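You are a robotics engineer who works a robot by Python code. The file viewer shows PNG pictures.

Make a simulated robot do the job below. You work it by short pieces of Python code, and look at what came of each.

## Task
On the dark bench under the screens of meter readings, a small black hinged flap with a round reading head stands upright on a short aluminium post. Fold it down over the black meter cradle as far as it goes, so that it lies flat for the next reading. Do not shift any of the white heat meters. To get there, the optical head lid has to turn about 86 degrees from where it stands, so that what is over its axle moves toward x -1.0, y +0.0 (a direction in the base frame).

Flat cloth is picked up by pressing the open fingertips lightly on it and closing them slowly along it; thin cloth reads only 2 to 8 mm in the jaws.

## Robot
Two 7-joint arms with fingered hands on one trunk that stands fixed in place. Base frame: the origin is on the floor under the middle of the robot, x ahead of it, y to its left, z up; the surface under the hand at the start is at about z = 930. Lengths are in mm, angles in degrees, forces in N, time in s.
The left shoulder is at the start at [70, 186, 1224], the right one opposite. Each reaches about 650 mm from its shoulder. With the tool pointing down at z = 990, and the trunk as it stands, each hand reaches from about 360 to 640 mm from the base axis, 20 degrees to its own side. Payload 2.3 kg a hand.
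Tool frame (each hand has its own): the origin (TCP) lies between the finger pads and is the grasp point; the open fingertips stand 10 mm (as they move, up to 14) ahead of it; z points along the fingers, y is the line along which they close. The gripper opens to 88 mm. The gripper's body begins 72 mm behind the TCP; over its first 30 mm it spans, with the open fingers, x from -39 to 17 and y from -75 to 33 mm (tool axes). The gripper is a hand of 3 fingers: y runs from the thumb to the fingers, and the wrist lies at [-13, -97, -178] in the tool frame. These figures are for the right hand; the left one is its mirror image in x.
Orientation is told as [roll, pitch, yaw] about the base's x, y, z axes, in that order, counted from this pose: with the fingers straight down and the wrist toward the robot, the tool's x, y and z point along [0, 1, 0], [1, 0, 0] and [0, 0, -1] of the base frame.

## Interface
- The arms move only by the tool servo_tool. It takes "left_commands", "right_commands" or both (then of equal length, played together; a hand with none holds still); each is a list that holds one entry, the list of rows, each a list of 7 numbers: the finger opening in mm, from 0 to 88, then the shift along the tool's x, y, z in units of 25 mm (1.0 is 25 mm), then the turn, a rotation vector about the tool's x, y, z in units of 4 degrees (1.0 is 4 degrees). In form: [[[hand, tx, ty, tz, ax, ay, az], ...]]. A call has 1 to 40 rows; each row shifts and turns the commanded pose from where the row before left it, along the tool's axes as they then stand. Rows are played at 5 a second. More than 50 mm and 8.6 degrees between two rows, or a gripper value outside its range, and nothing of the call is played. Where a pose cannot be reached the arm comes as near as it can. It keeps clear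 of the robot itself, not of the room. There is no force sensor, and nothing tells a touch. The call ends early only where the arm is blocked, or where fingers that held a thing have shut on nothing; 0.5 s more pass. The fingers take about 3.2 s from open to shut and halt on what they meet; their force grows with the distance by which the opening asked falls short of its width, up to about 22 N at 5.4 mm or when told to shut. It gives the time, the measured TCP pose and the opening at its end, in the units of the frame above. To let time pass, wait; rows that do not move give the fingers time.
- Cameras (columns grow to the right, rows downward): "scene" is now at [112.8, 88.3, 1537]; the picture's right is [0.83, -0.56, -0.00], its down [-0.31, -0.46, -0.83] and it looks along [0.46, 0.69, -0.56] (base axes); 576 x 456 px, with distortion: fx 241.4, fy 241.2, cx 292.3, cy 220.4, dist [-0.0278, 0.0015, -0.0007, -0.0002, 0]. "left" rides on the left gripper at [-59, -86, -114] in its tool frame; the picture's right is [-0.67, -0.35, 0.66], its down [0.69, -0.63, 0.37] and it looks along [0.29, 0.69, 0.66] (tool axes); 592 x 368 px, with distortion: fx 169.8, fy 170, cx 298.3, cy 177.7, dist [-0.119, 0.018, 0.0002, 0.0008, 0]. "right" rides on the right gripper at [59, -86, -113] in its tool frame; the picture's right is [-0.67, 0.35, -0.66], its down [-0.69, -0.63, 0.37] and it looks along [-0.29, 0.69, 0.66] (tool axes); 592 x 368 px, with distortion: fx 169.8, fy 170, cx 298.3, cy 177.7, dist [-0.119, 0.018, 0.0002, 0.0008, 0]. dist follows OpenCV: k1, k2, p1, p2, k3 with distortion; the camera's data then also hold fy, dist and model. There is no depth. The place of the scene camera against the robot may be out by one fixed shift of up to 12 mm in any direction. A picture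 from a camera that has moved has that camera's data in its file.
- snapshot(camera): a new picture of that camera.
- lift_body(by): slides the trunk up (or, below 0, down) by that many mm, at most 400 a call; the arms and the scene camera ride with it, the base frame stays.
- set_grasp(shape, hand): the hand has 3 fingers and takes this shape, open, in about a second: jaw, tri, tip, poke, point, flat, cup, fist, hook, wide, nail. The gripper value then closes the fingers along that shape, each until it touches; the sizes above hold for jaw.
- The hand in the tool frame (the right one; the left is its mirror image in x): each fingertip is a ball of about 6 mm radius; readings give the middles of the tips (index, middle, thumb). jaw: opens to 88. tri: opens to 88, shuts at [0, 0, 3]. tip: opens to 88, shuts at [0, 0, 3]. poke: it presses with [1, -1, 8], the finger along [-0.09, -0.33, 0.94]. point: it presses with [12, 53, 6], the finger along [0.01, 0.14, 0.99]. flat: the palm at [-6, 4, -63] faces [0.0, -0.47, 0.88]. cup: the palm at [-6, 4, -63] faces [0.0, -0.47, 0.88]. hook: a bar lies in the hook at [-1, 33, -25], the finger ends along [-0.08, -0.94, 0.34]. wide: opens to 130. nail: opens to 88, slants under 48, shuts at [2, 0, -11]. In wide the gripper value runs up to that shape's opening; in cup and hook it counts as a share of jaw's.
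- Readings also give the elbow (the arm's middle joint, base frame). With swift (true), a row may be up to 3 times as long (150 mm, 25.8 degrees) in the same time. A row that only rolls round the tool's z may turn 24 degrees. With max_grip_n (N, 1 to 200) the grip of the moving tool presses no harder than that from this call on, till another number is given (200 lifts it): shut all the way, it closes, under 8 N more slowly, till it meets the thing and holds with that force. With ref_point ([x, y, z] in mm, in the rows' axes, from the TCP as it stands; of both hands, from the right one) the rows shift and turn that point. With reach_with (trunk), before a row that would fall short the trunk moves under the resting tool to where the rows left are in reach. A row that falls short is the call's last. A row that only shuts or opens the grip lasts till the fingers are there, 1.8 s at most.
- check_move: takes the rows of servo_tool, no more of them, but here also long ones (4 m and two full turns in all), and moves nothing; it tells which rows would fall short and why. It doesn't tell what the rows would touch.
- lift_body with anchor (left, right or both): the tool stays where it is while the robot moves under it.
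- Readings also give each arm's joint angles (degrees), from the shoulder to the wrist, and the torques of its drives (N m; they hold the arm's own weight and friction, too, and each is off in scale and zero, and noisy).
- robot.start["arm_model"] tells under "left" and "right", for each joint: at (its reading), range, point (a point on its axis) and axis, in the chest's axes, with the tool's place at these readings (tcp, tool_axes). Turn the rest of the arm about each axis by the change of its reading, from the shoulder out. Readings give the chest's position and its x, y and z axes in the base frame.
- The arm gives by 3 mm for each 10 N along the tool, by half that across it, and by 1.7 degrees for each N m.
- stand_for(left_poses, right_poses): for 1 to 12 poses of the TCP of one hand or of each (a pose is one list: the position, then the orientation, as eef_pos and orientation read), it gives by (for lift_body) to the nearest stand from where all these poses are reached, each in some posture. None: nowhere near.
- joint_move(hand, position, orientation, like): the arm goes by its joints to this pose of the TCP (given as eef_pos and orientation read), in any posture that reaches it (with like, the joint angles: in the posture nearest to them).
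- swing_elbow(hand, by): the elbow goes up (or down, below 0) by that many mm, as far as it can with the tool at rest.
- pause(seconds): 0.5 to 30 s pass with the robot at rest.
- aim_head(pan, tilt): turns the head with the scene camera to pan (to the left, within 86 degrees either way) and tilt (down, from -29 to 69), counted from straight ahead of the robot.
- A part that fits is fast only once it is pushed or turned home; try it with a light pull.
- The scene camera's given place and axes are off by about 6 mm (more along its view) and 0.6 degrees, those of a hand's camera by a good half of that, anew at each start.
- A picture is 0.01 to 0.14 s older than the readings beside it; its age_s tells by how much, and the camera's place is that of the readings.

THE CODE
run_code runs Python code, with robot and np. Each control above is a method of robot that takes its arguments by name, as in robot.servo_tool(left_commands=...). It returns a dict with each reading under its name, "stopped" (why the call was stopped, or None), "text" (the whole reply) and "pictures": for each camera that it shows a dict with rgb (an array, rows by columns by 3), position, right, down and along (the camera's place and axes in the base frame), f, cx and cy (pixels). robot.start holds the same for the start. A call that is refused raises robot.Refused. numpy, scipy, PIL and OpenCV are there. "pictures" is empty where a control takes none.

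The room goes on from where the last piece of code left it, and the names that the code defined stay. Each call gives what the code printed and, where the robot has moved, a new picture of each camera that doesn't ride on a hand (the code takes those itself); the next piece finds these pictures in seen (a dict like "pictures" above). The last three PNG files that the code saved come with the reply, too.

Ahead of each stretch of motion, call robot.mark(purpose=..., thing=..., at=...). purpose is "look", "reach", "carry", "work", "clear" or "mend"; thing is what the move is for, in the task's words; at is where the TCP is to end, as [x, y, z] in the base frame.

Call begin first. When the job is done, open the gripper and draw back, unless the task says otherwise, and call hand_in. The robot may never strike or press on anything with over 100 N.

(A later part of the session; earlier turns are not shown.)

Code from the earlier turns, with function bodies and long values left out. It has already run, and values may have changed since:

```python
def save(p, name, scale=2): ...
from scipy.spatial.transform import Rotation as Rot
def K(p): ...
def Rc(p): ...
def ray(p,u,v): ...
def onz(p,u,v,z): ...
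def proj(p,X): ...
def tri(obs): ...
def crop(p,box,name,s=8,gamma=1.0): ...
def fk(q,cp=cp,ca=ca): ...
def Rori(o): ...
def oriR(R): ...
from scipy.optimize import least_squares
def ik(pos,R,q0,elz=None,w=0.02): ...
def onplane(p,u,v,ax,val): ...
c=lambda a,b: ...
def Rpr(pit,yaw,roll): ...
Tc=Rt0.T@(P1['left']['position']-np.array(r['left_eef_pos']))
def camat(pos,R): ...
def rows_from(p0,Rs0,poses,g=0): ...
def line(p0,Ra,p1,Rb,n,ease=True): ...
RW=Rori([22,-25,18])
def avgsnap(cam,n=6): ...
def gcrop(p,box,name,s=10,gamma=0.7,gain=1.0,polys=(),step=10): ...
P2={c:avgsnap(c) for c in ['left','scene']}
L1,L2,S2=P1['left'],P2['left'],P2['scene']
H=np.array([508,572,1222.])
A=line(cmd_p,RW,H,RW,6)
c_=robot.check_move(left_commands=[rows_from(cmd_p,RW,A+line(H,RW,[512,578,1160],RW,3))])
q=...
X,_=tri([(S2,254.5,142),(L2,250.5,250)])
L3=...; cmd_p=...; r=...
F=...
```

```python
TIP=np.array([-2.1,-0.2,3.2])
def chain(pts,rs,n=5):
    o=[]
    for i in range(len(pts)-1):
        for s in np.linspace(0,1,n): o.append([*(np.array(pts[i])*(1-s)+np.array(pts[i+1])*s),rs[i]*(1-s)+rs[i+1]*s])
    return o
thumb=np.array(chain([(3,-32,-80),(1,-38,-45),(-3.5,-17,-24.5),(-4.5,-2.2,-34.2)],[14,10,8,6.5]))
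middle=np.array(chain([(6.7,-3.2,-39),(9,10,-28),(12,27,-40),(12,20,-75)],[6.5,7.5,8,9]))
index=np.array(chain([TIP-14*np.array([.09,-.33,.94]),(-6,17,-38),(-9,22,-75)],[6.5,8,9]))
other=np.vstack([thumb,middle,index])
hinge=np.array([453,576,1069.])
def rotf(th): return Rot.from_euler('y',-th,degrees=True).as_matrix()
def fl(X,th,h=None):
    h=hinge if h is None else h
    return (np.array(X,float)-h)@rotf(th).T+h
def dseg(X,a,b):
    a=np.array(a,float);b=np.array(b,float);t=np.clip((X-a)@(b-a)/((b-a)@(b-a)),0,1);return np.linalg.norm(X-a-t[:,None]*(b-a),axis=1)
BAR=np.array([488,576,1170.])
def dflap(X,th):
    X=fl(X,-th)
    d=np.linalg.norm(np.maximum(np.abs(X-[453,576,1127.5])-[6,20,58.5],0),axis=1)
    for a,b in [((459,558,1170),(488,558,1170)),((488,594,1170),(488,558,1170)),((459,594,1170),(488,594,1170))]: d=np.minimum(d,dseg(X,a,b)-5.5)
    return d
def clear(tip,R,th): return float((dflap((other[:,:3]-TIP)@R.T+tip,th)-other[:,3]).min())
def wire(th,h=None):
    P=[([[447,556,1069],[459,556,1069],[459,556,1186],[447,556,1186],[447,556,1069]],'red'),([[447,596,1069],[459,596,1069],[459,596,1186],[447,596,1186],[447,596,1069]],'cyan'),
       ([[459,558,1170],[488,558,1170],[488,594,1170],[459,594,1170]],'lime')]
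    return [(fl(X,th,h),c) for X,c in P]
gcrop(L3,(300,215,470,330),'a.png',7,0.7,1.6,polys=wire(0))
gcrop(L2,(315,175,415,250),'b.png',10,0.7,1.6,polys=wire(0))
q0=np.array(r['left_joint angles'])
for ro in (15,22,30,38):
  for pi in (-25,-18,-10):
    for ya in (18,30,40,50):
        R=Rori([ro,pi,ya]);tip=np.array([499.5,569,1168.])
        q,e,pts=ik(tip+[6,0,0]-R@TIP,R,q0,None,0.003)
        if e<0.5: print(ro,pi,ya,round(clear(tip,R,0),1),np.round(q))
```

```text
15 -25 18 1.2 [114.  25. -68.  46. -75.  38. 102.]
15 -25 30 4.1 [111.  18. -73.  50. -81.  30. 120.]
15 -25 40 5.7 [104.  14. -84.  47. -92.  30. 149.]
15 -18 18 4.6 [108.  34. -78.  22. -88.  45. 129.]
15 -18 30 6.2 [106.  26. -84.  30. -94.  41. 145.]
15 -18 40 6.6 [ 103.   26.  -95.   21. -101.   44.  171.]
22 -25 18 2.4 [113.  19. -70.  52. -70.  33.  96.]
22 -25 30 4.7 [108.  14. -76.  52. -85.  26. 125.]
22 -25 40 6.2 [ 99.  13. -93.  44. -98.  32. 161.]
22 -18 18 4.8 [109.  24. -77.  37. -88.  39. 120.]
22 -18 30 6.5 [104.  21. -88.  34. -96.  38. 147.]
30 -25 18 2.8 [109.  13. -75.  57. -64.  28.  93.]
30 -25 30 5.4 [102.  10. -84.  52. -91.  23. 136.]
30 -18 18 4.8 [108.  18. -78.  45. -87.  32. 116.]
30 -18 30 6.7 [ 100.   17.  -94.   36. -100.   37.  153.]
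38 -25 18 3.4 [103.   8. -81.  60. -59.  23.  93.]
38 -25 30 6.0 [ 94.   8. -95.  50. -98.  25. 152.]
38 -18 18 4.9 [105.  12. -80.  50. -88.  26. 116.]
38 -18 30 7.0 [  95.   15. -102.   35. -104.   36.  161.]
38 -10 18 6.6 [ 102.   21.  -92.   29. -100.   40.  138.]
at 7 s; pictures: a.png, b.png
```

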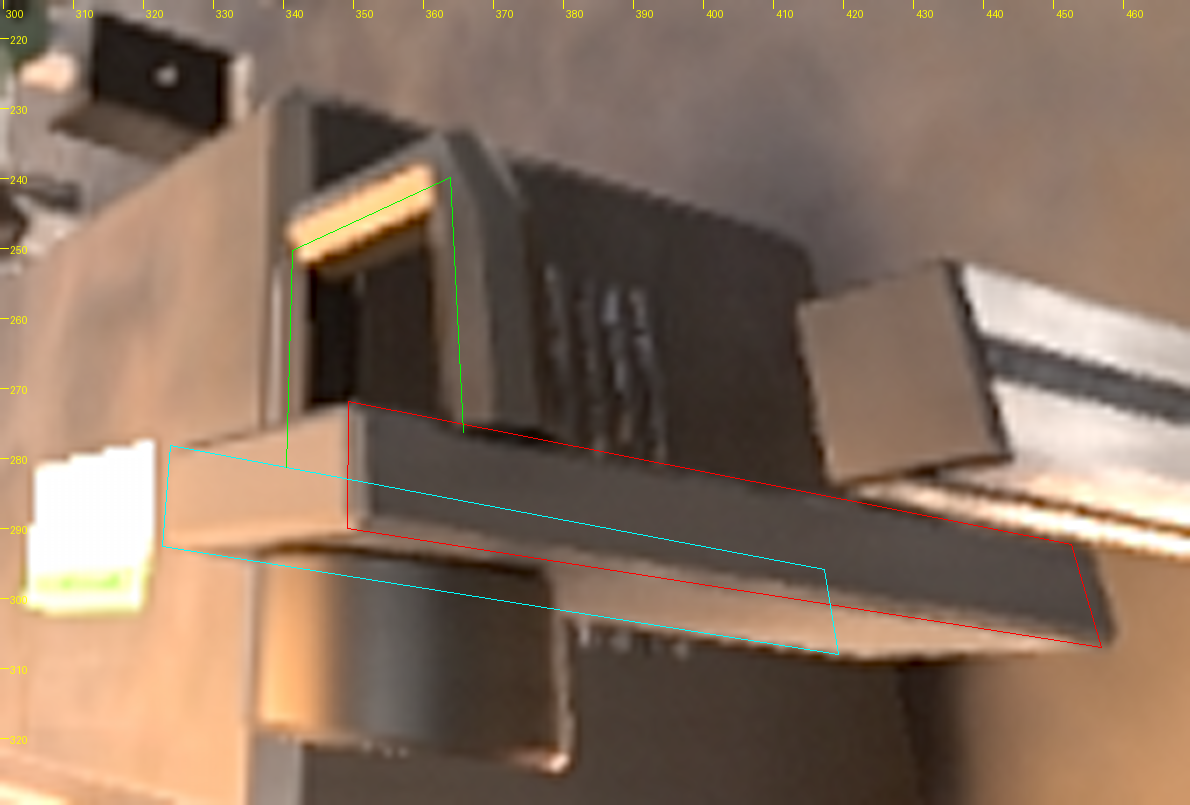

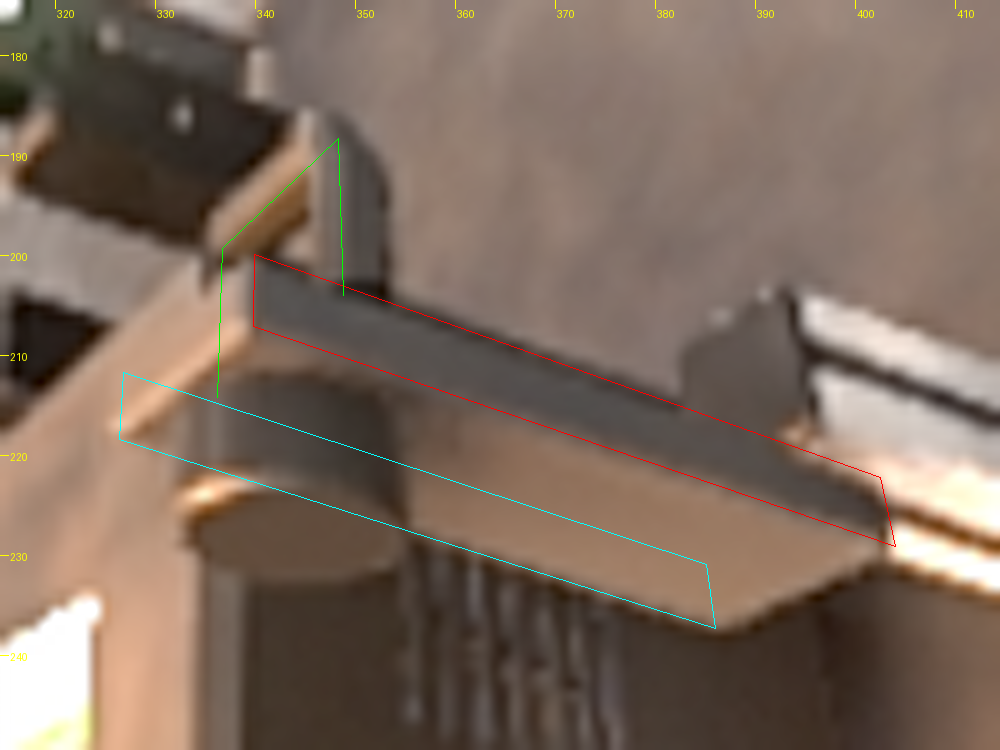

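```python
RW2=Rori([24,-23,30])
def here(): return np.array(r['left_eef_pos']),Rori(r['left_orientation'])
def tipnow():
    p,R=here();return p+R@np.array(r['left_fingertips'][0])
p,R=here()
T=np.array([505,570,1166.5])-RW2@TIP
A=line(p,R,T,RW2,5)
C0=np.array([498.5,570,1166.5])
arc=[(fl(C0,t)-RW2@TIP,RW2) for t in np.arange(5,91,5)]
print([round(clear(pp+RR@TIP,RR,0),1) for pp,RR in A],[round(clear(fl(C0,t),RW2,t),1) for t in range(0,91,15)])
c_=robot.check_move(left_commands=[rows_from(p,R,A+arc)]);print(c_['text'])
if c_['text'].startswith('every row'):
    robot.mark(purpose="reach", thing="optical head lid (hinged flap)", at=T.tolist())
    r=robot.servo_tool(left_commands=[rows_from(p,R,A)])
    print(r['text'],tipnow())
    L4=avgsnap('left');r4=r
    gcrop(L4,(240,160,470,320),'a.png',5,0.7,1.6,polys=wire(0))
    gcrop(L4,(270,180,360,270),'b.png',11,0.7,1.8)
```

```text
[41.8, 32.2, 20.5, 9.8, 3.7] [3.6, 6.3, 8.2, 9.6, 10.8, 11.5, 11.8]
every row is in reach
left fingertips at the last pose, as now bent (base frame): [[356.0, 571.0, 1116.0], [344.0, 554.0, 1153.0], [352.0, 548.0, 1145.0]]
clock: 9.1
left_eef_pos: [503.8, 571.9, 1172.1]
left_orientation: [24.1, -23.1, 30.2]
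left_grip_width: 0.0
left_shape: poke
left_fingertips: [[-2.0, 1.2, 3.6], [6.7, -3.2, -39.0], [-4.5, -2.2, -34.2]]
left_joint angles: [107.6, 12.8, -78.8, 52.3, -88.1, 27.1, 128.2]
left_joint torques: [7.78, -1.48, -1.86, -0.31, 0.06, -0.37, -0.03]
left_elbow: [280.1, 258.1, 1285.0]
right_eef_pos: [355.9, 9.7, 1315.3]
right_orientation: [-0.2, 0.1, 0.0]
right_grip_width: 88.0
right_shape: jaw
right_fingertips: [[5.8, 49.2, 1.3], [-9.2, 49.9, 2.6], [0.2, -49.3, 1.2]]
right_joint angles: [170.6, 0.1, 52.8, 77.9, -37.1, -73.5, 54.3]
right_joint torques: [2.85, 2.12, 0.44, -2.7, -0.27, 0.24, 0.01]
right_elbow: [119.9, -167.1, 1447.0]
left joints allow a turn about the tool's z of: [30.0, -10.0]
trunk travel left (down, up): [-782.0, 58.0]
chest position: [6.5, 2.4, 1224.8]
chest axes: [[1.0, -0.0001, -0.005], [0.0001, 1.0, -0.0027], [0.005, 0.0027, 1.0]]
head pan, tilt: [56.0, 33.6] [ 506.3  573.  1168.8]
at 9 s; pictures: scene, a.png, b.png
```

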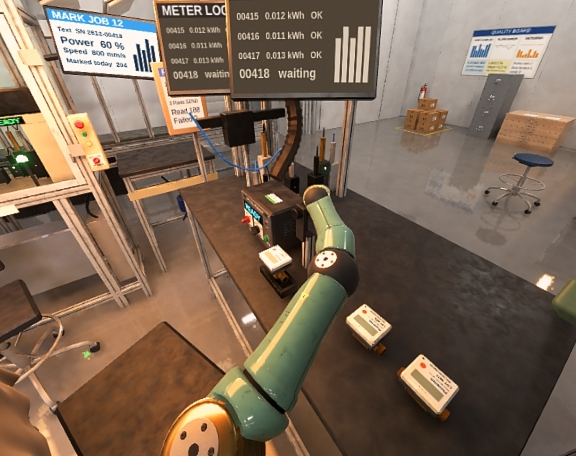

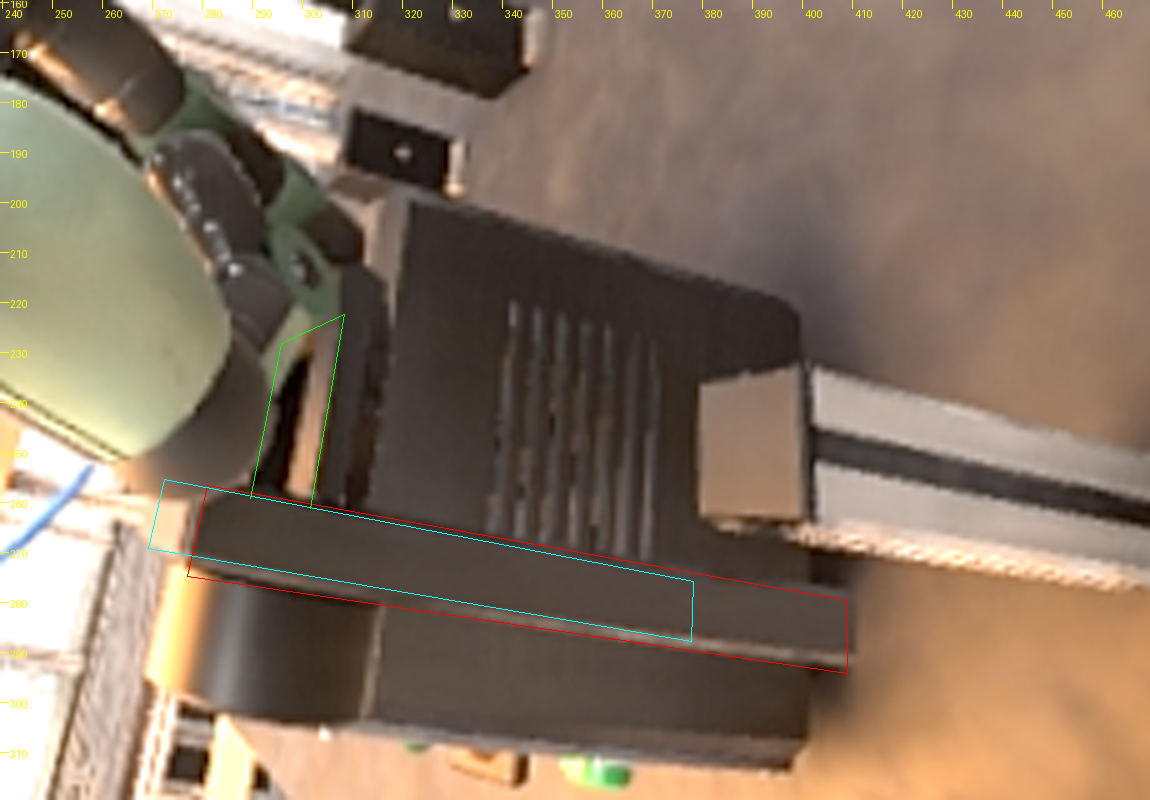

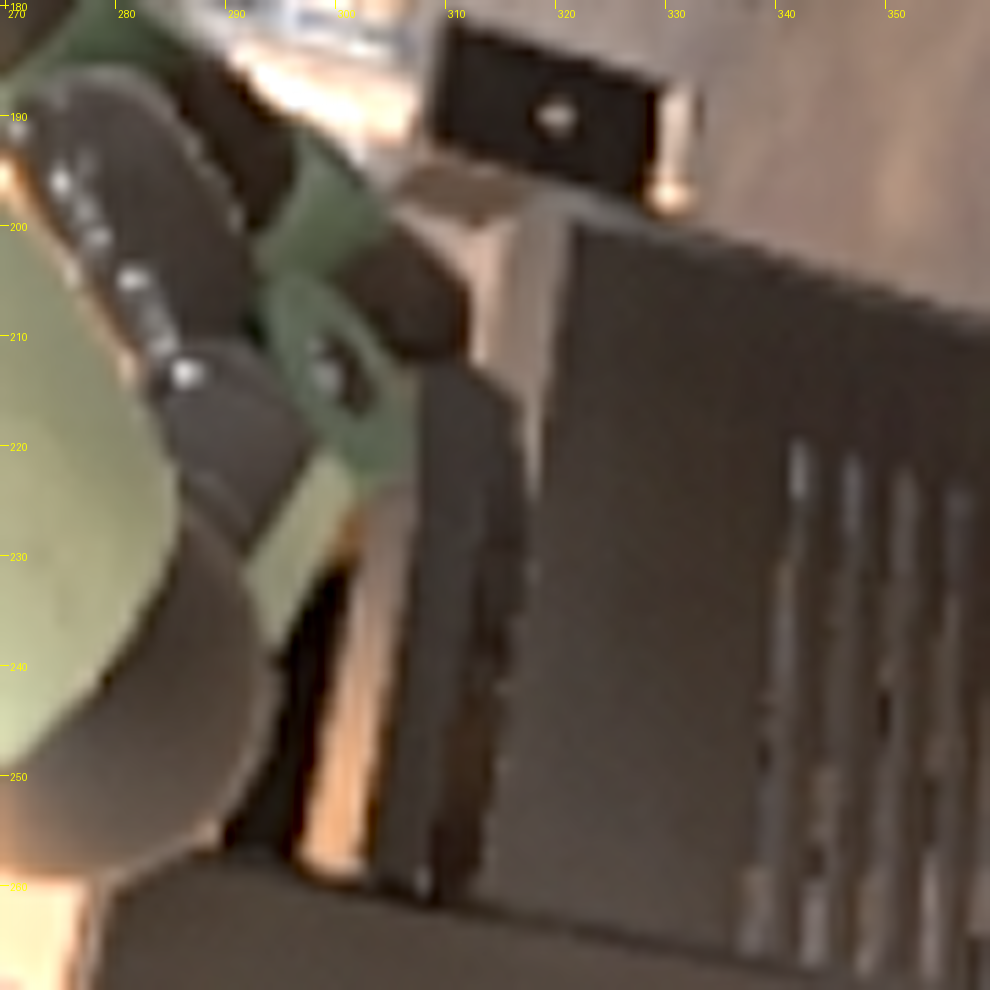

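```python
p,R=here()
arc=[(np.array([501,570.5,1166.0])-RW2@TIP,RW2)]+[(fl(C0,t)-RW2@TIP,RW2) for t in (2,6,11,16,22,28,34,40,45)]
robot.mark(purpose="work", thing="optical head lid (hinged flap)", at=arc[-1][0].tolist())
r=robot.servo_tool(left_commands=[rows_from(p,R,arc)])
print(r['text'],tipnow(),fl(C0,45))
L5=avgsnap('left');S5=avgsnap('scene');r5=r
gcrop(L5,(240,130,470,320),'a.png',5,0.7,1.6,polys=wire(45))
gcrop(L5,(270,180,360,270),'b.png',11,0.7,1.8)
gcrop(S5,(245,185,345,300),'c.png',8,0.7,1.3)
```

```text
clock: 12.2
left_eef_pos: [413.5, 570.1, 1172.8]
left_orientation: [24.1, -23.1, 30.2]
left_grip_width: 0.0
left_shape: poke
left_fingertips: [[-2.1, -1.7, 1.1], [6.7, -3.2, -39.0], [-5.3, -3.0, -34.8]]
left_joint angles: [118.2, 5.3, -77.2, 87.4, -56.0, 35.5, 80.3]
left_joint torques: [5.75, -2.37, -2.22, -0.98, 0.31, 0.03, 0.01]
left_elbow: [272.2, 232.5, 1326.7]
right_eef_pos: [355.7, 9.9, 1315.3]
right_orientation: [-0.2, 0.1, 0.0]
right_grip_width: 88.0
right_shape: jaw
right_fingertips: [[5.8, 49.2, 1.3], [-9.2, 49.9, 2.6], [0.2, -49.3, 1.2]]
right_joint angles: [170.4, 0.0, 52.8, 77.7, -37.1, -73.5, 54.2]
right_joint torques: [2.83, 2.11, 0.25, -2.63, -0.3, 0.28, 0.01]
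right_elbow: [124.3, -166.1, 1445.7]
left joints allow a turn about the tool's z of: [60.0, -90.0]
trunk travel left (down, up): [-782.0, 58.0]
chest position: [5.4, 3.3, 1224.3]
chest axes: [[1.0, 0.0, -0.004], [-0.0001, 1.0, -0.0027], [0.004, 0.0027, 1.0]]
head pan, tilt: [56.0, 33.6] [ 413.5  568.4 1170.4] [ 416.2  570.  1170.1]
at 12 s; pictures: scene, a.png, b.png, c.png
```

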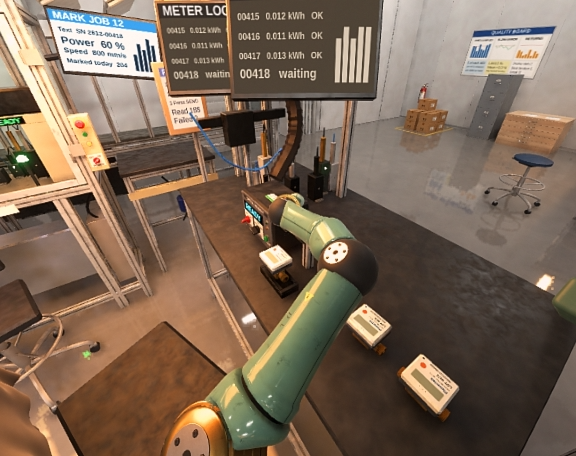

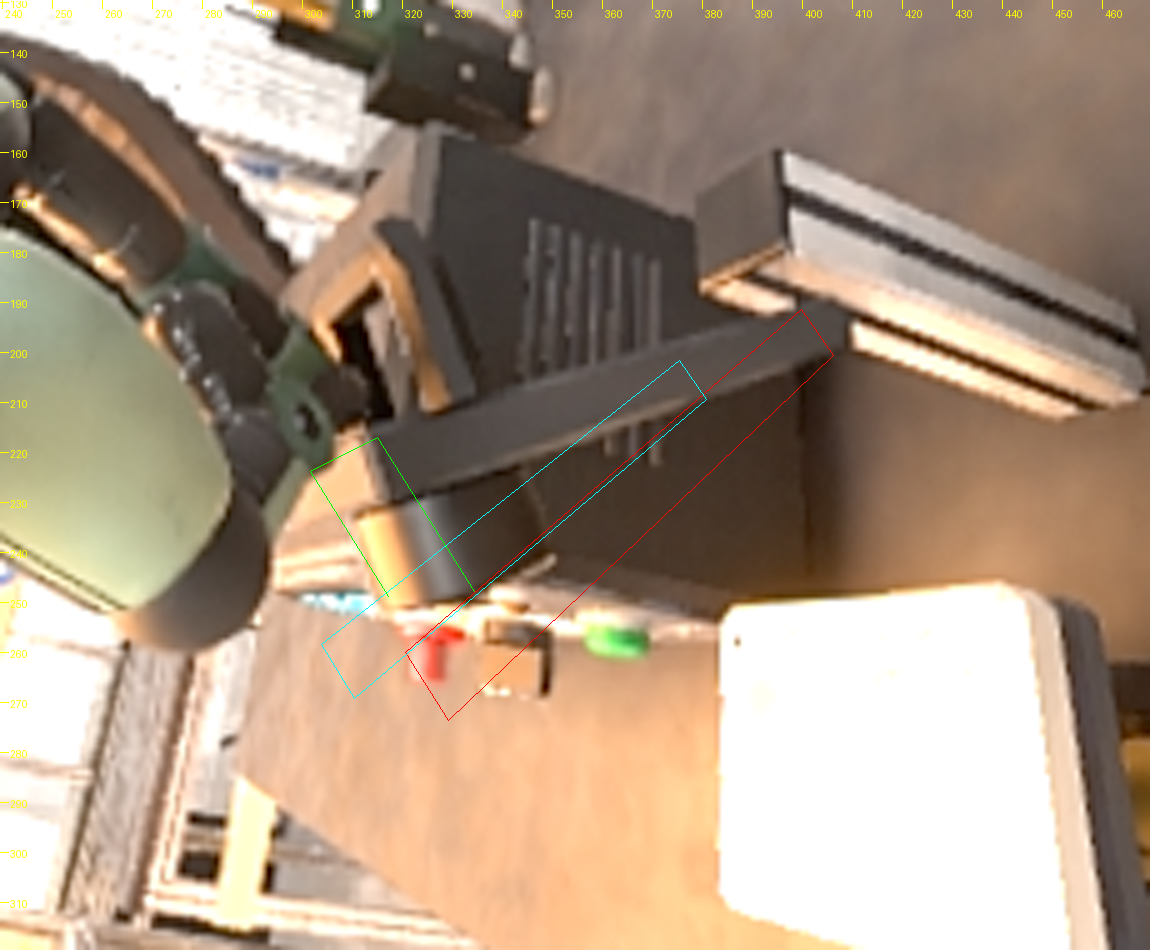

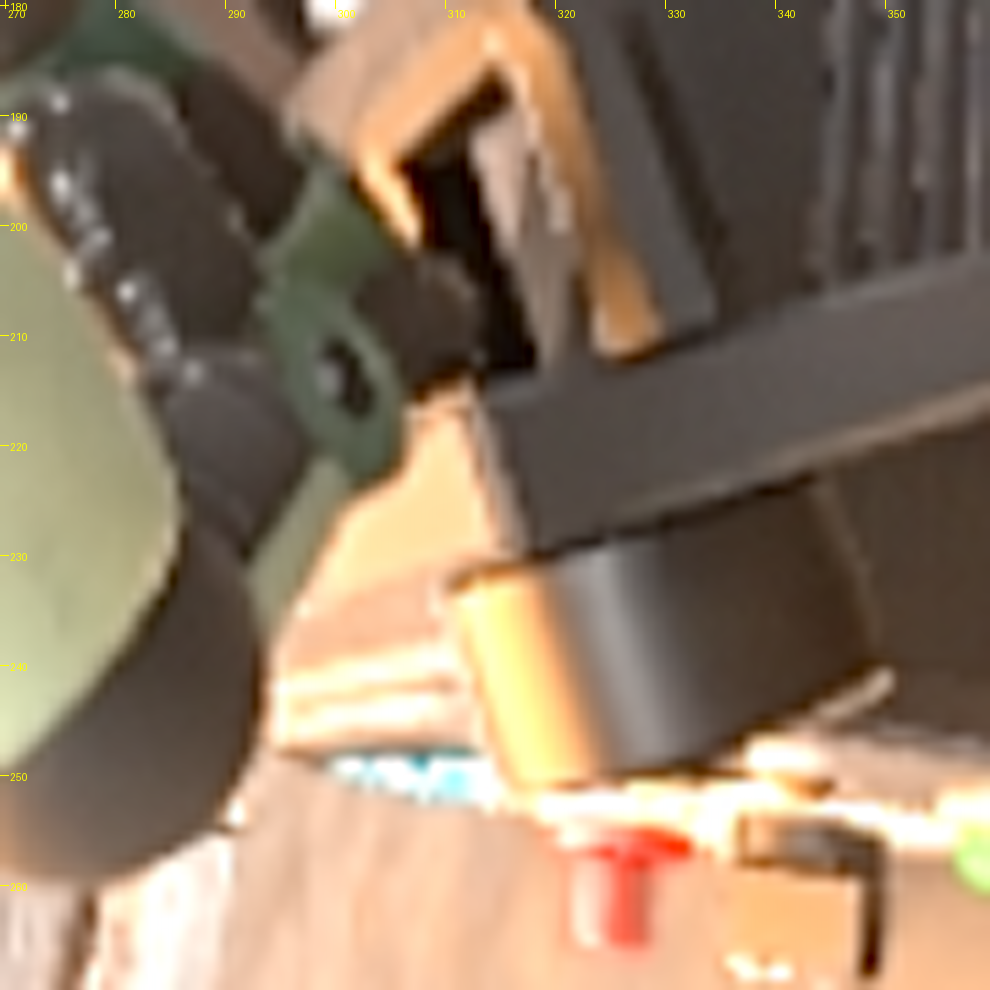

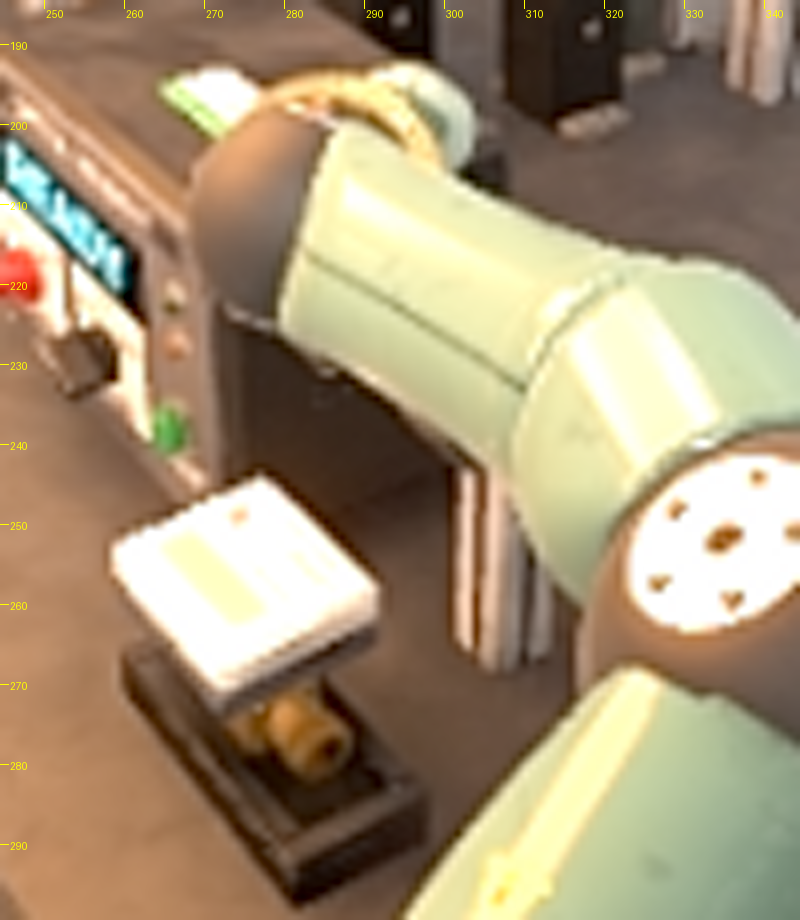

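```python
gcrop(L5,(295,165,420,260),'b.png',9,0.7,1.6)
for n,uv in dict(tb=(312.5,216),tf=(317.7,230.5),bb=(407,188.5),bf=(410,200),bar=(319.5,180),pt=(396,159.5),pt2=(397.5,178)).items():
    print(n,onplane(L5,*uv,1,556 if n[0]!='p' else 561))
print(proj(L5,tipnow()),L5['position'])
print(RW2*100)
```

```text
tb [ 406.1  556.  1168.1]
tf [ 395.8  556.  1161.8]
bb [ 464.3  556.  1061.7]
bf [ 451.1  556.  1058.8]
bar [ 439.8  556.  1166.9]
pt [ 504.   561.  1069.1]
pt2 [ 477.4  561.  1069.6]
[[306.4 210. ]] [ 368.8  427.7 1212.2]
[[-59.4  79.7  10.6]
 [ 71.2  46.   53.1]
 [ 37.4  39.1 -84.1]]
at 12 s; pictures: b.png
```

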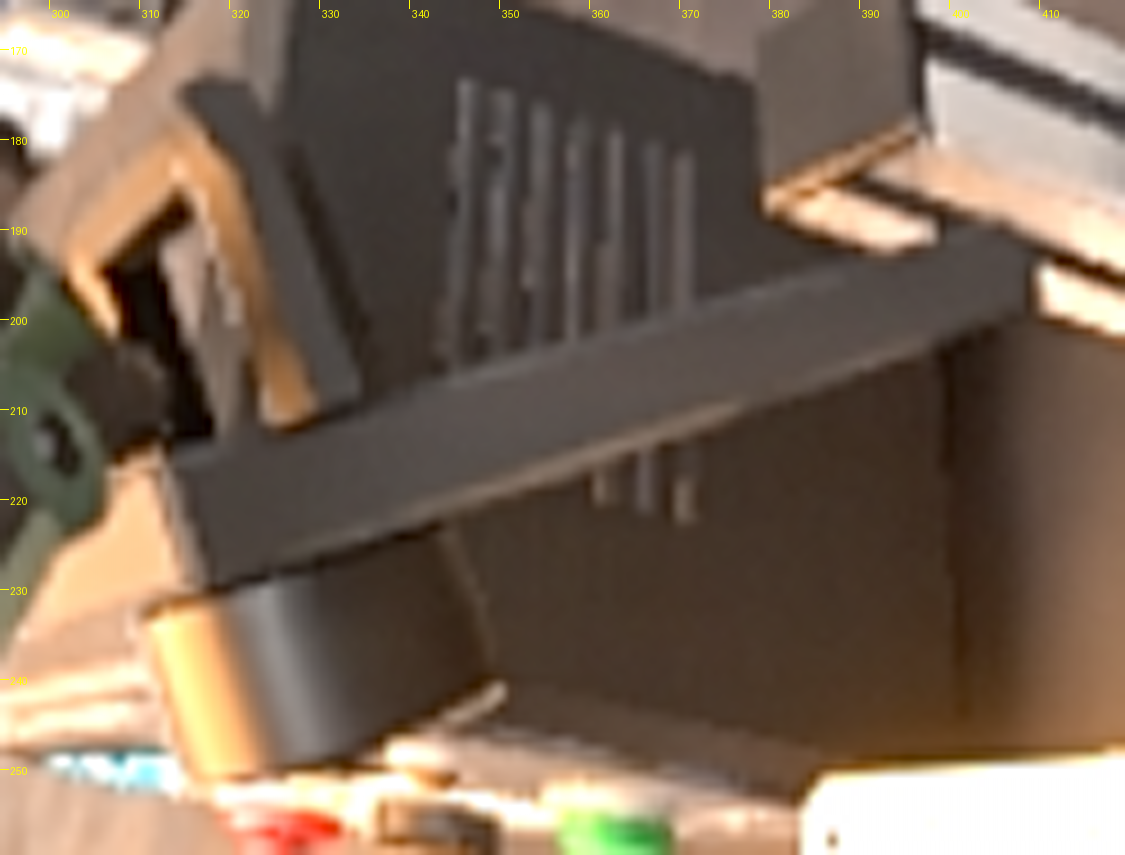

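```python
post=dict(nb=[(L2,393.5,203),(L3,435.8,251.7),(L4,400.9,232.1),(L5,396,159.5)],nf=[(L3,443.7,280),(L4,401.1,263.5),(L5,397.5,178)],
 fb=[(L2,382.5,210),(L3,413.5,258.3),(L4,379.5,236.3),(L5,378.5,169)],ff=[(L3,418,283.5),(L4,379.5,262.5),(L5,379.5,187.5)],foot=[(L2,448.5,238),(L3,519.5,298),(L5,467.5,208.5)])
for n,o in post.items(): print(n,*tri(o))
views=[L2,L3,L4,L5]
FO=[dict(tf=(339.3,208),tb=(339.5,200.3),bf=(403,229.5),bb=(402.5,223.5),tff=(325.8,218),bff=(386.5,237.7),bar=(348.5,189)),
    dict(tf=(351,290.5),tb=(350.3,272.3),bf=(459,306.3),bb=(455.5,293),tff=(322.5,291.5),bff=(423,308.7),bar=(366,240.5)),
    dict(tf=(276.9,273.6),tb=(280.5,256.8),bb=(409.7,279.3),bf=(410.1,292.5)),
    dict(tb=(312.5,216),tf=(317.7,230.5),bb=(406.5,188.5),bf=(410.3,199.5),bar=(319.5,180))]
def flap_pt(n,x,th):
    hx,hz,yn,w,Lt,Lb,off,bx,bz=x[:9]
    loc={'tf':(off-6,0,Lt),'tb':(off+6,0,Lt),'bf':(off-6,0,Lb),'bb':(off+6,0,Lb),'tff':(off-6,w,Lt),'bff':(off-6,w,Lb),'tbf':(off+6,w,Lt),'bbf':(off+6,w,Lb),'bar':(bx,1,bz)}[n]
    return rotf(th)@np.array(loc)+[hx,yn,hz]
def adj(p,d):
    q=dict(p);M=Rot.from_rotvec(np.radians(d[3:])).as_matrix()@Rc(p);q['position']=p['position']+d[:3];q['right'],q['down'],q['along']=M.T;return q
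def fit(views,FO,post,thi,th0):
    nv=len(views);nt=len(th0)
    def f(x):
        D=x[9+nt:9+nt+6*nv].reshape(nv,6);X=x[9+nt+6*nv:].reshape(-1,3);V=[adj(v,d) for v,d in zip(views,D)];e=[]
        for i,o in enumerate(FO):
            for n,uv in o.items(): e+=list((proj(V[i],flap_pt(n,x,x[9+thi[i]]))[0]-uv)/0.7)
        for k,o in enumerate(post.values()):
            for v,a,b in o:
                i=[j for j in range(nv) if views[j] is v][0];e+=list((proj(V[i],X[k])[0]-(a,b))/0.7)
        m=D.mean(0);e+=list(((D-m)/[.8,.8,.8,.15,.15,.15]).ravel())+list(m/[.1,.1,.1,.3,.3,.3]);return np.array(e)
    x0=np.r_[453,1069,556,40,117,0,0,35,101,th0,np.zeros(6*nv),np.concatenate([tri(o)[0] for o in post.values()])]
    s=least_squares(f,x0);x=s.x;sd=np.sqrt(np.diag(np.linalg.inv(s.jac.T@s.jac)))
    print('rms',np.sqrt(np.mean(s.fun**2)));print(x[:9+nt],sd[:9+nt]);D=x[9+nt:9+nt+6*nv].reshape(nv,6);print(np.round(D*[1,1,1,10,10,10],1));print(x[9+nt+6*nv:].reshape(-1,3));return x,D
x,D=fit(views,FO,post,[0,0,0,1],[0,28])
hh=np.array([x[0],x[2],x[1]])
print('tip in flap frame',rotf(-x[10])@(tipnow()+D[3,:3]-hh))
```

```text
nb [ 500.2  560.7 1071.9] [2.8, 1.5, 1.4, 2.5]
nf [ 470.3  554.6 1078.6] [2.0, 1.3, 1.7]
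fb [ 498.6  587.6 1075.1] [2.5, 1.1, 1.1, 2.4]
ff [ 471.1  585.1 1077. ] [1.7, 0.8, 1.2]
foot [469.5 560.6 937.2] [4.7, 2.0, 3.1]
rms 0.697867497776249
[ 467.2 1066.8  555.    38.6  119.1    0.3  -12.8   21.7  102.2    0.3
   28.6] [1.6 2.2 1.3 0.8 1.9 1.9 1.5 1.6 1.9 0.3 0.4]
[[ 0.5 -0.7 -0.1 -4.3 -2.8 -1. ]
 [ 0.6  0.5 -0.1 -1.3 -2.9 -0.2]
 [ 0.2 -0.3 -0.  -3.  -0.6  0. ]
 [-1.3  0.6  0.2 -2.7 -0.4  1.7]]
[[ 502.   561.5 1069.4]
 [ 471.8  557.7 1074.3]
 [ 500.2  588.4 1073.2]
 [ 472.5  589.  1072.4]
 [ 472.7  561.4  931. ]]
tip in flap frame [  1.4  14.1 117.5]
at 12 s; pictures: none, as the robot has not moved
```

```python
V=[adj(v,d) for v,d in zip(views,D)]
print('meter mark',tri([(V[0],394.3,277),(V[3],387,257.5)]))
HG=np.array([467.5,555,1067.])
def FP(loc,th): return np.array(loc,float)@rotf(th).T+HG
def wire(th):
    P=[([[-18.8,y,0],[-6.8,y,0],[-6.8,y,119],[-18.8,y,119],[-18.8,y,0]],c) for y,c in ((0,'red'),(39,'cyan'))]+[([[-6.8,1,102],[21.7,1,102],[21.7,38,102],[-6.8,38,102]],'lime')]
    return [(FP(X,th),c) for X,c in P]
def dflap(X,th):
    X=(X-HG)@rotf(th)
    d=np.linalg.norm(np.maximum(np.abs(X-[-12.8,19.5,59.5])-[6,19.5,59.5],0),axis=1)
    for a,b in [((-6.8,1,102),(21.7,1,102)),((21.7,1,102),(21.7,38,102)),((21.7,38,102),(-6.8,38,102))]: d=np.minimum(d,dseg(X,a,b)-5.5)
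    return d
def Rth(th): return rotf(36*(th-28.6)/(90-28.6))@RW2
def pose_at(th,loc=(0.5,18,109)):
    R=Rth(th);return FP(loc,th)-R@TIP,R
p,R=here()
print('nominal tip now',(p+R@TIP-HG)@rotf(28.6))
arc=[pose_at(28.6,(2.5,17,112)),pose_at(30,(2,18,109))]+[pose_at(t) for t in (33,37,42,47,52,57,62,67,72,76,80,83)]
full=arc+[pose_at(87),pose_at(91)]
q=np.array(r['left_joint angles'])
for t in (30,45,60,75,90):
    pp,RR=pose_at(t);q,e,pts=ik(pp,RR,q,None,0.003)
    O=other[:,:3]@RR.T+pp
    print(t,pp,oriR(RR),'clear',round(clear(pp+RR@TIP,RR,t),1),'lowest',round((O[:,2]-other[:,3]).min()),'cam',pp+RR@Tc,'wrist',pts[5],np.round(q))
print(robot.check_move(left_commands=[rows_from(p,R,full)])['text'])
gcrop(L5,(240,130,470,320),'a.png',5,0.7,1.6,polys=wire(28.6))
```

```text
meter mark (array([ 393.8,  620.4, 1032.1]), [0.0, 0.0])
nominal tip now [  2.8  15.2 114.9]
30 [ 412.   572.9 1165.2] [ 23.6 -23.7  30.2] clear 5.0 lowest 1168 cam [ 365.8  430.6 1204.8] wrist [ 306.7  442.9 1280.2] [116.   7. -77.  86. -53.  36.  79.]
45 [ 388.8  572.9 1147.7] [ 18.4 -31.2  32.6] clear 5.9 lowest 1150 cam [ 337.1  430.6 1179.8] wrist [ 267.2  442.9 1245.2] [111.   7. -77.  98. -31.  49.  67.]
60 [ 370.9  572.9 1124.9] [ 12.4 -38.5  36. ] clear 5.8 lowest 1124 cam [ 314.9  430.6 1148.7] wrist [ 235.8  442.9 1202.7] [107.  11. -73. 104. -15.  61.  61.]
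75 [ 359.4  572.9 1098.2] [  5.  -45.4  41. ] clear 4.1 lowest 1093 cam [ 300.4  430.6 1113.2] wrist [ 214.1  442.9 1154.5] [102.  16. -65. 106.  -2.  72.  58.]
90 [ 355.3  572.9 1069.5] [ -4.3 -51.7  47.9] clear 2.0 lowest 1057 cam [ 294.6  430.6 1075.3] wrist [ 203.   442.9 1102.9] [ 95.  22. -56. 102.   9.  80.  56.]
every row is in reach
left fingertips at the last pose, as now bent (base frame): [[358.0, 571.0, 1065.0], [327.0, 555.0, 1088.0], [338.0, 549.0, 1086.0]]
at 12 s; pictures: scene, a.png
```

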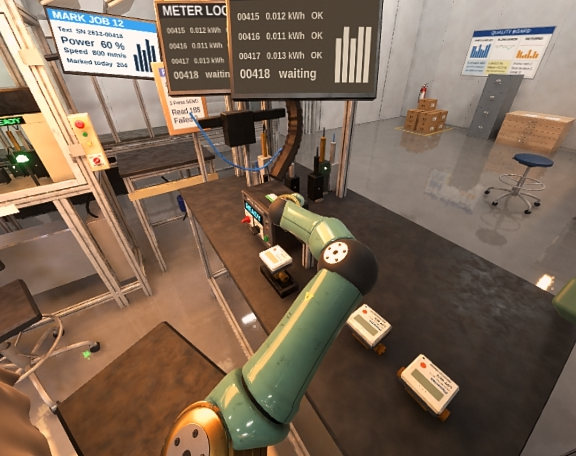

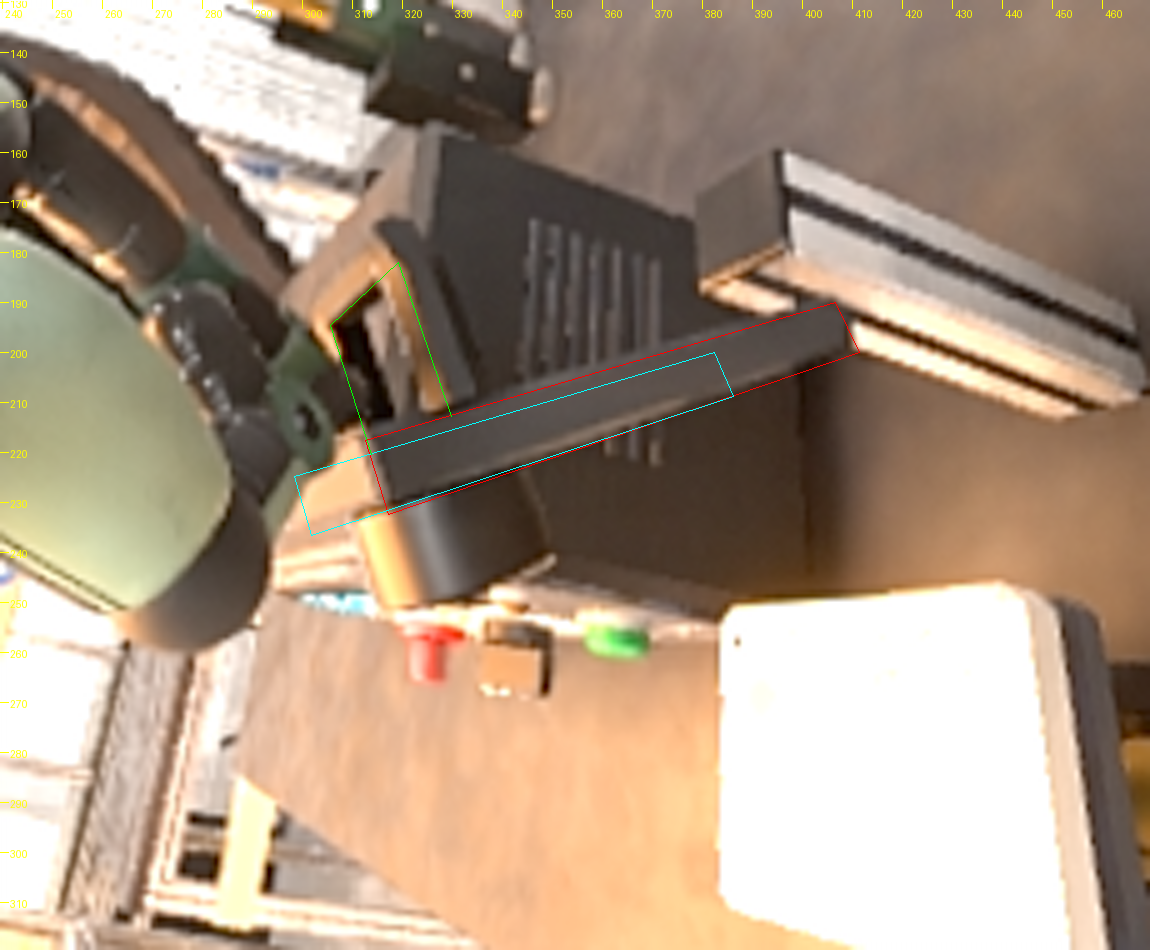

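```python
arc=[pose_at(28.6,(2.8,17,111.5)),pose_at(30,(2,18,108.5))]+[pose_at(t,(0.5,18,108.5)) for t in (33,37,42,47,52,57,62,67,71)]
robot.mark(purpose="work", thing="optical head lid (hinged flap)", at=arc[-1][0].tolist())
r=robot.servo_tool(left_commands=[rows_from(p,R,arc)])
print(r['text'],tipnow(),arc[-1][0])
L6=avgsnap('left');S6=avgsnap('scene');r6=r
gcrop(L6,(240,120,470,320),'a.png',5,0.7,1.3,polys=wire(71))
gcrop(L6,(280,150,420,270),'b.png',8,0.7,1.6)
gcrop(S6,(235,185,335,300),'c.png',8,0.7,1.3)
```

```text
clock: 15.7
left_eef_pos: [363.8, 572.7, 1106.5]
left_orientation: [6.9, -43.4, 39.4]
left_grip_width: 0.0
left_shape: poke
left_fingertips: [[-0.4, -0.1, 3.0], [6.7, -3.2, -39.0], [-5.7, -2.2, -34.3]]
left_joint angles: [105.0, 14.7, -67.4, 107.3, -6.8, 70.2, 57.2]
left_joint torques: [4.75, -1.39, -1.94, -0.45, 0.34, 0.24, 0.02]
left_elbow: [282.2, 266.7, 1273.4]
right_eef_pos: [355.6, 9.6, 1315.4]
right_orientation: [-0.2, 0.1, 0.0]
right_grip_width: 88.0
right_shape: jaw
right_fingertips: [[5.8, 49.2, 1.3], [-9.2, 49.9, 2.6], [0.2, -49.3, 1.2]]
right_joint angles: [170.4, 0.1, 52.7, 77.9, -37.2, -73.4, 54.3]
right_joint torques: [2.74, 1.98, 0.37, -2.93, -0.27, 0.22, -0.01]
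right_elbow: [124.3, -166.1, 1445.7]
left joints allow a turn about the tool's z of: [360.0, -200.0]
trunk travel left (down, up): [-782.0, 58.0]
chest position: [5.2, 3.3, 1224.6]
chest axes: [[1.0, 0.0001, -0.0039], [-0.0001, 1.0, -0.0027], [0.0039, 0.0027, 1.0]]
head pan, tilt: [56.0, 33.6] [ 365.4  573.9 1104.2] [ 362.3  572.9 1105.4]
at 16 s; pictures: scene, a.png, b.png, c.png
```

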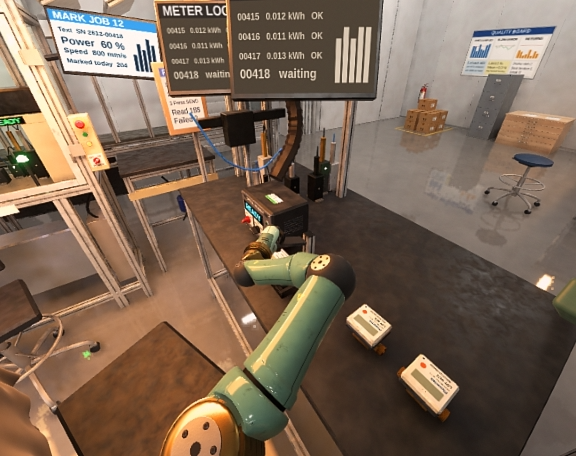

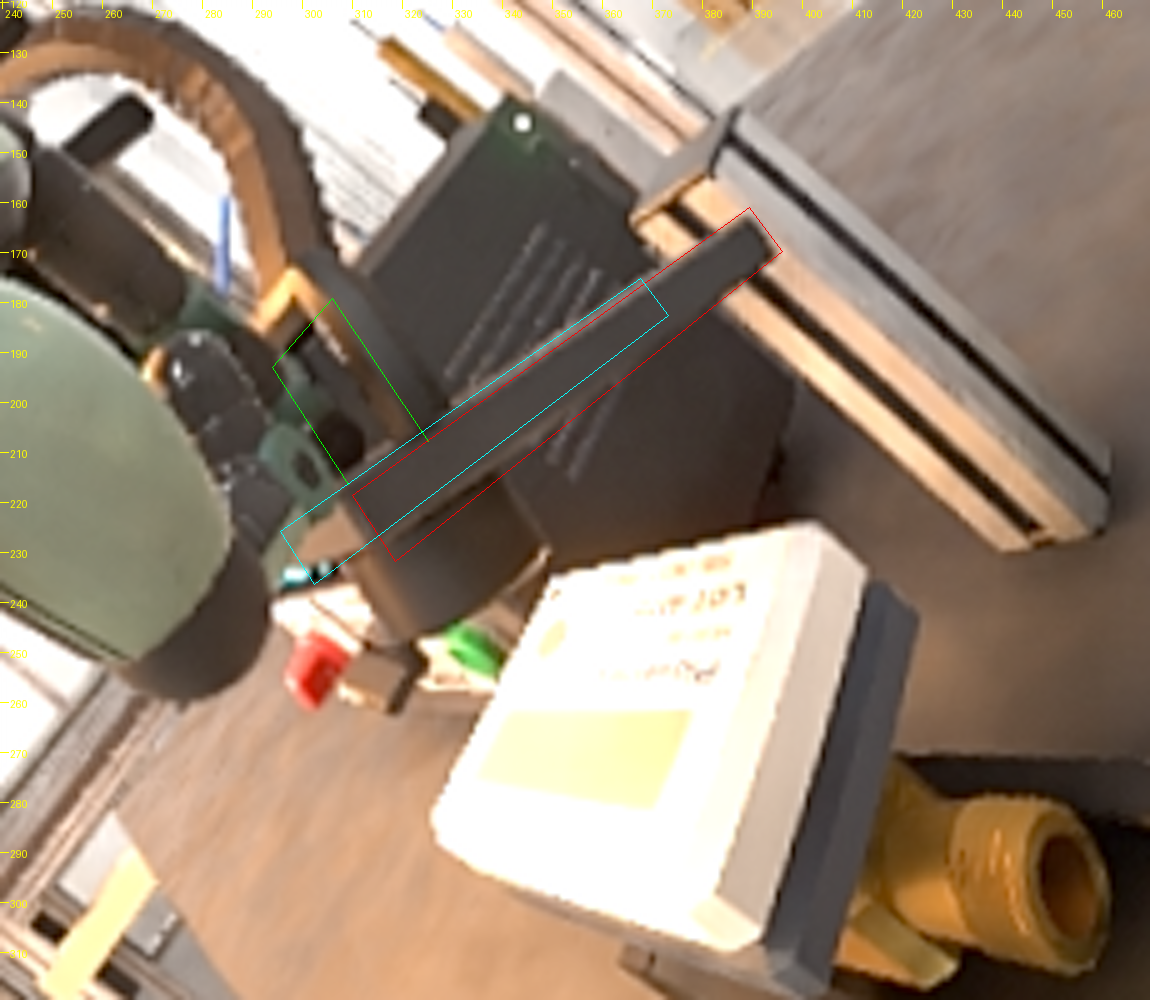

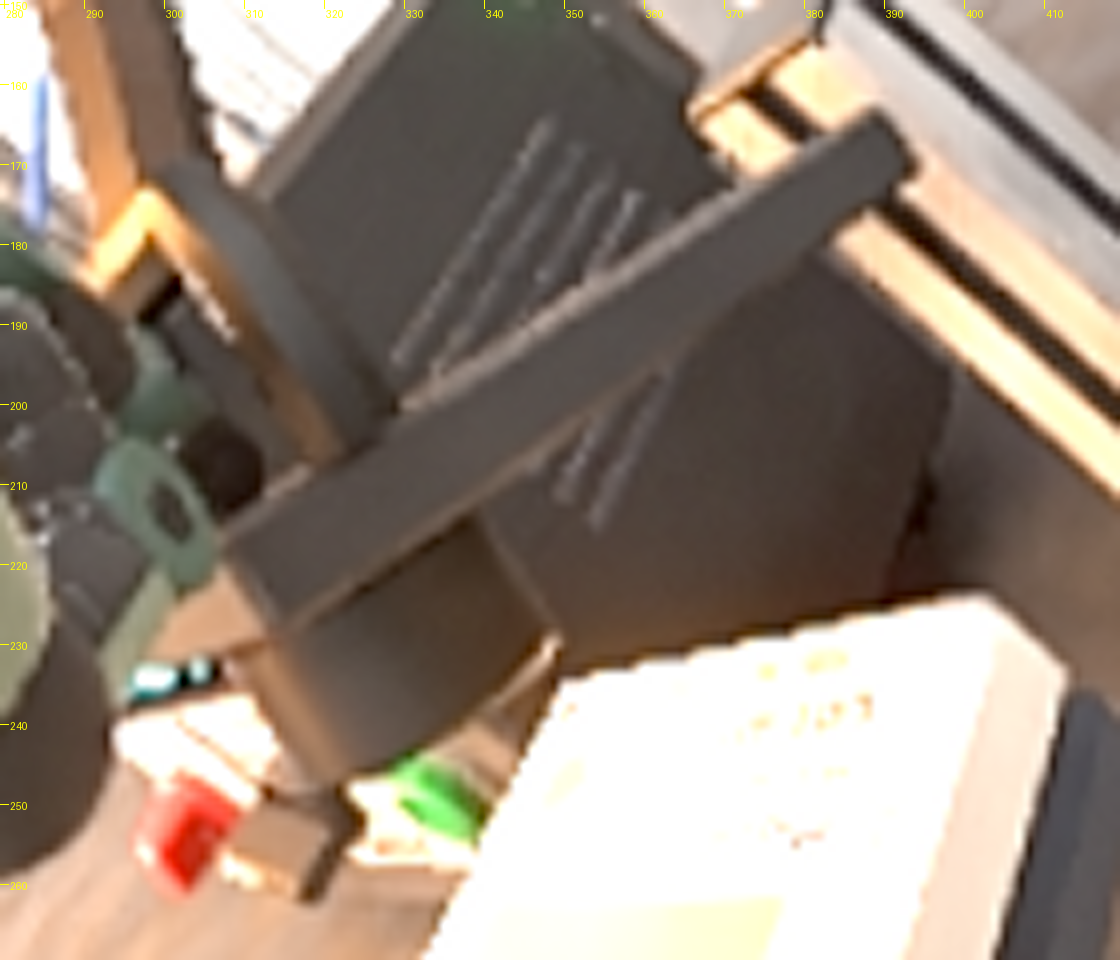

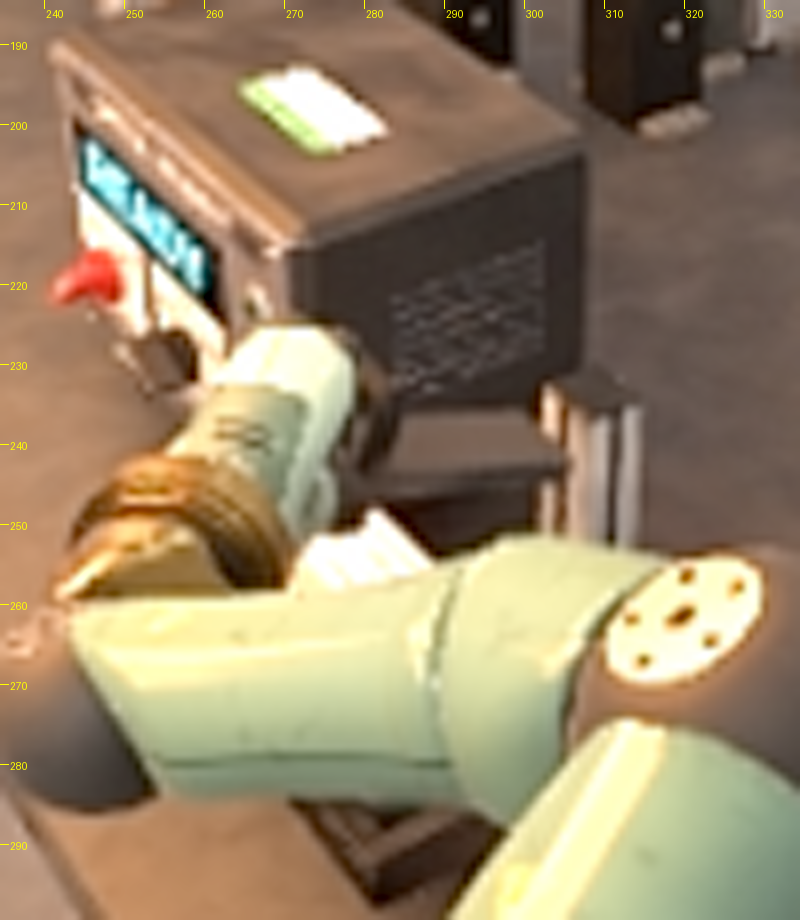

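```python
views=[L2,L3,L4,L5,L6]
FO=FO[:4]+[dict(tb=(307,218),tf=(314.5,229.5),bb=(389,162.5),bf=(394.3,170.3),bar=(303,176))]
post['nb'].append((L6,387.5,140.5));post['nf'].append((L6,382,154.5));post['ff'].append((L6,365.5,163.3));post['foot'].append((L6,459,227))
x,D=fit(views,FO,post,[0,0,0,1,2],[0,28,70])
hh=np.array([x[0],x[2],x[1]])
print('tip in flap frame',rotf(-x[11])@(tipnow()+D[4,:3]-hh), (tipnow()-HG)@rotf(71))
V=[adj(v,d) for v,d in zip(views,D)]
print('meter mark',tri([(V[0],394.3,277),(V[3],387,257.5),(V[4],350.5,238.3)]))
print('dot',tri([(V[0],399.3,285.5),(V[4],349.8,247)]))
print('lcd',tri([(V[0],434.5,308.5),(V[4],370.5,281)]),tri([(V[0],431.5,293.5),(V[4],378,261.3)]))
```

```text
rms 0.7394086384597124
[ 466.6 1065.9  555.6   38.8  119.6    0.2  -11.6   23.6  102.4    0.4
   28.8   69.8] [1.  1.1 1.2 0.7 0.9 1.3 0.7 0.9 1.  0.3 0.4 0.4]
[[ 0.3 -0.7 -0.2 -4.5 -3.2 -1.2]
 [ 0.8  0.4 -0.1 -1.4 -3.4 -0.7]
 [ 0.4 -0.3 -0.2 -3.3 -1.3 -0.4]
 [-1.5  0.5  0.4 -2.9 -0.7  1.3]
 [-0.   0.1  0.1 -2.9 -2.1 -0.1]]
[[ 501.9  560.6 1070.4]
 [ 473.1  560.4 1070.5]
 [ 500.9  588.9 1072.5]
 [ 472.9  588.4 1072.7]
 [ 473.4  562.   929.4]]
tip in flap frame [  1.1  18.5 108.2] [  2.   18.9 108.7]
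meter mark (array([ 394.5,  624.4, 1028.1]), [0.6, 0.3, 0.4])
dot (array([ 379.9,  614.1, 1029.1]), [0.1, 0.1])
lcd (array([ 345.1,  559.2, 1027.9]), [0.6, 0.6]) (array([ 363.1,  558.8, 1028.6]), [0.1, 0.1])
at 16 s; pictures: none, as the robot has not moved
```

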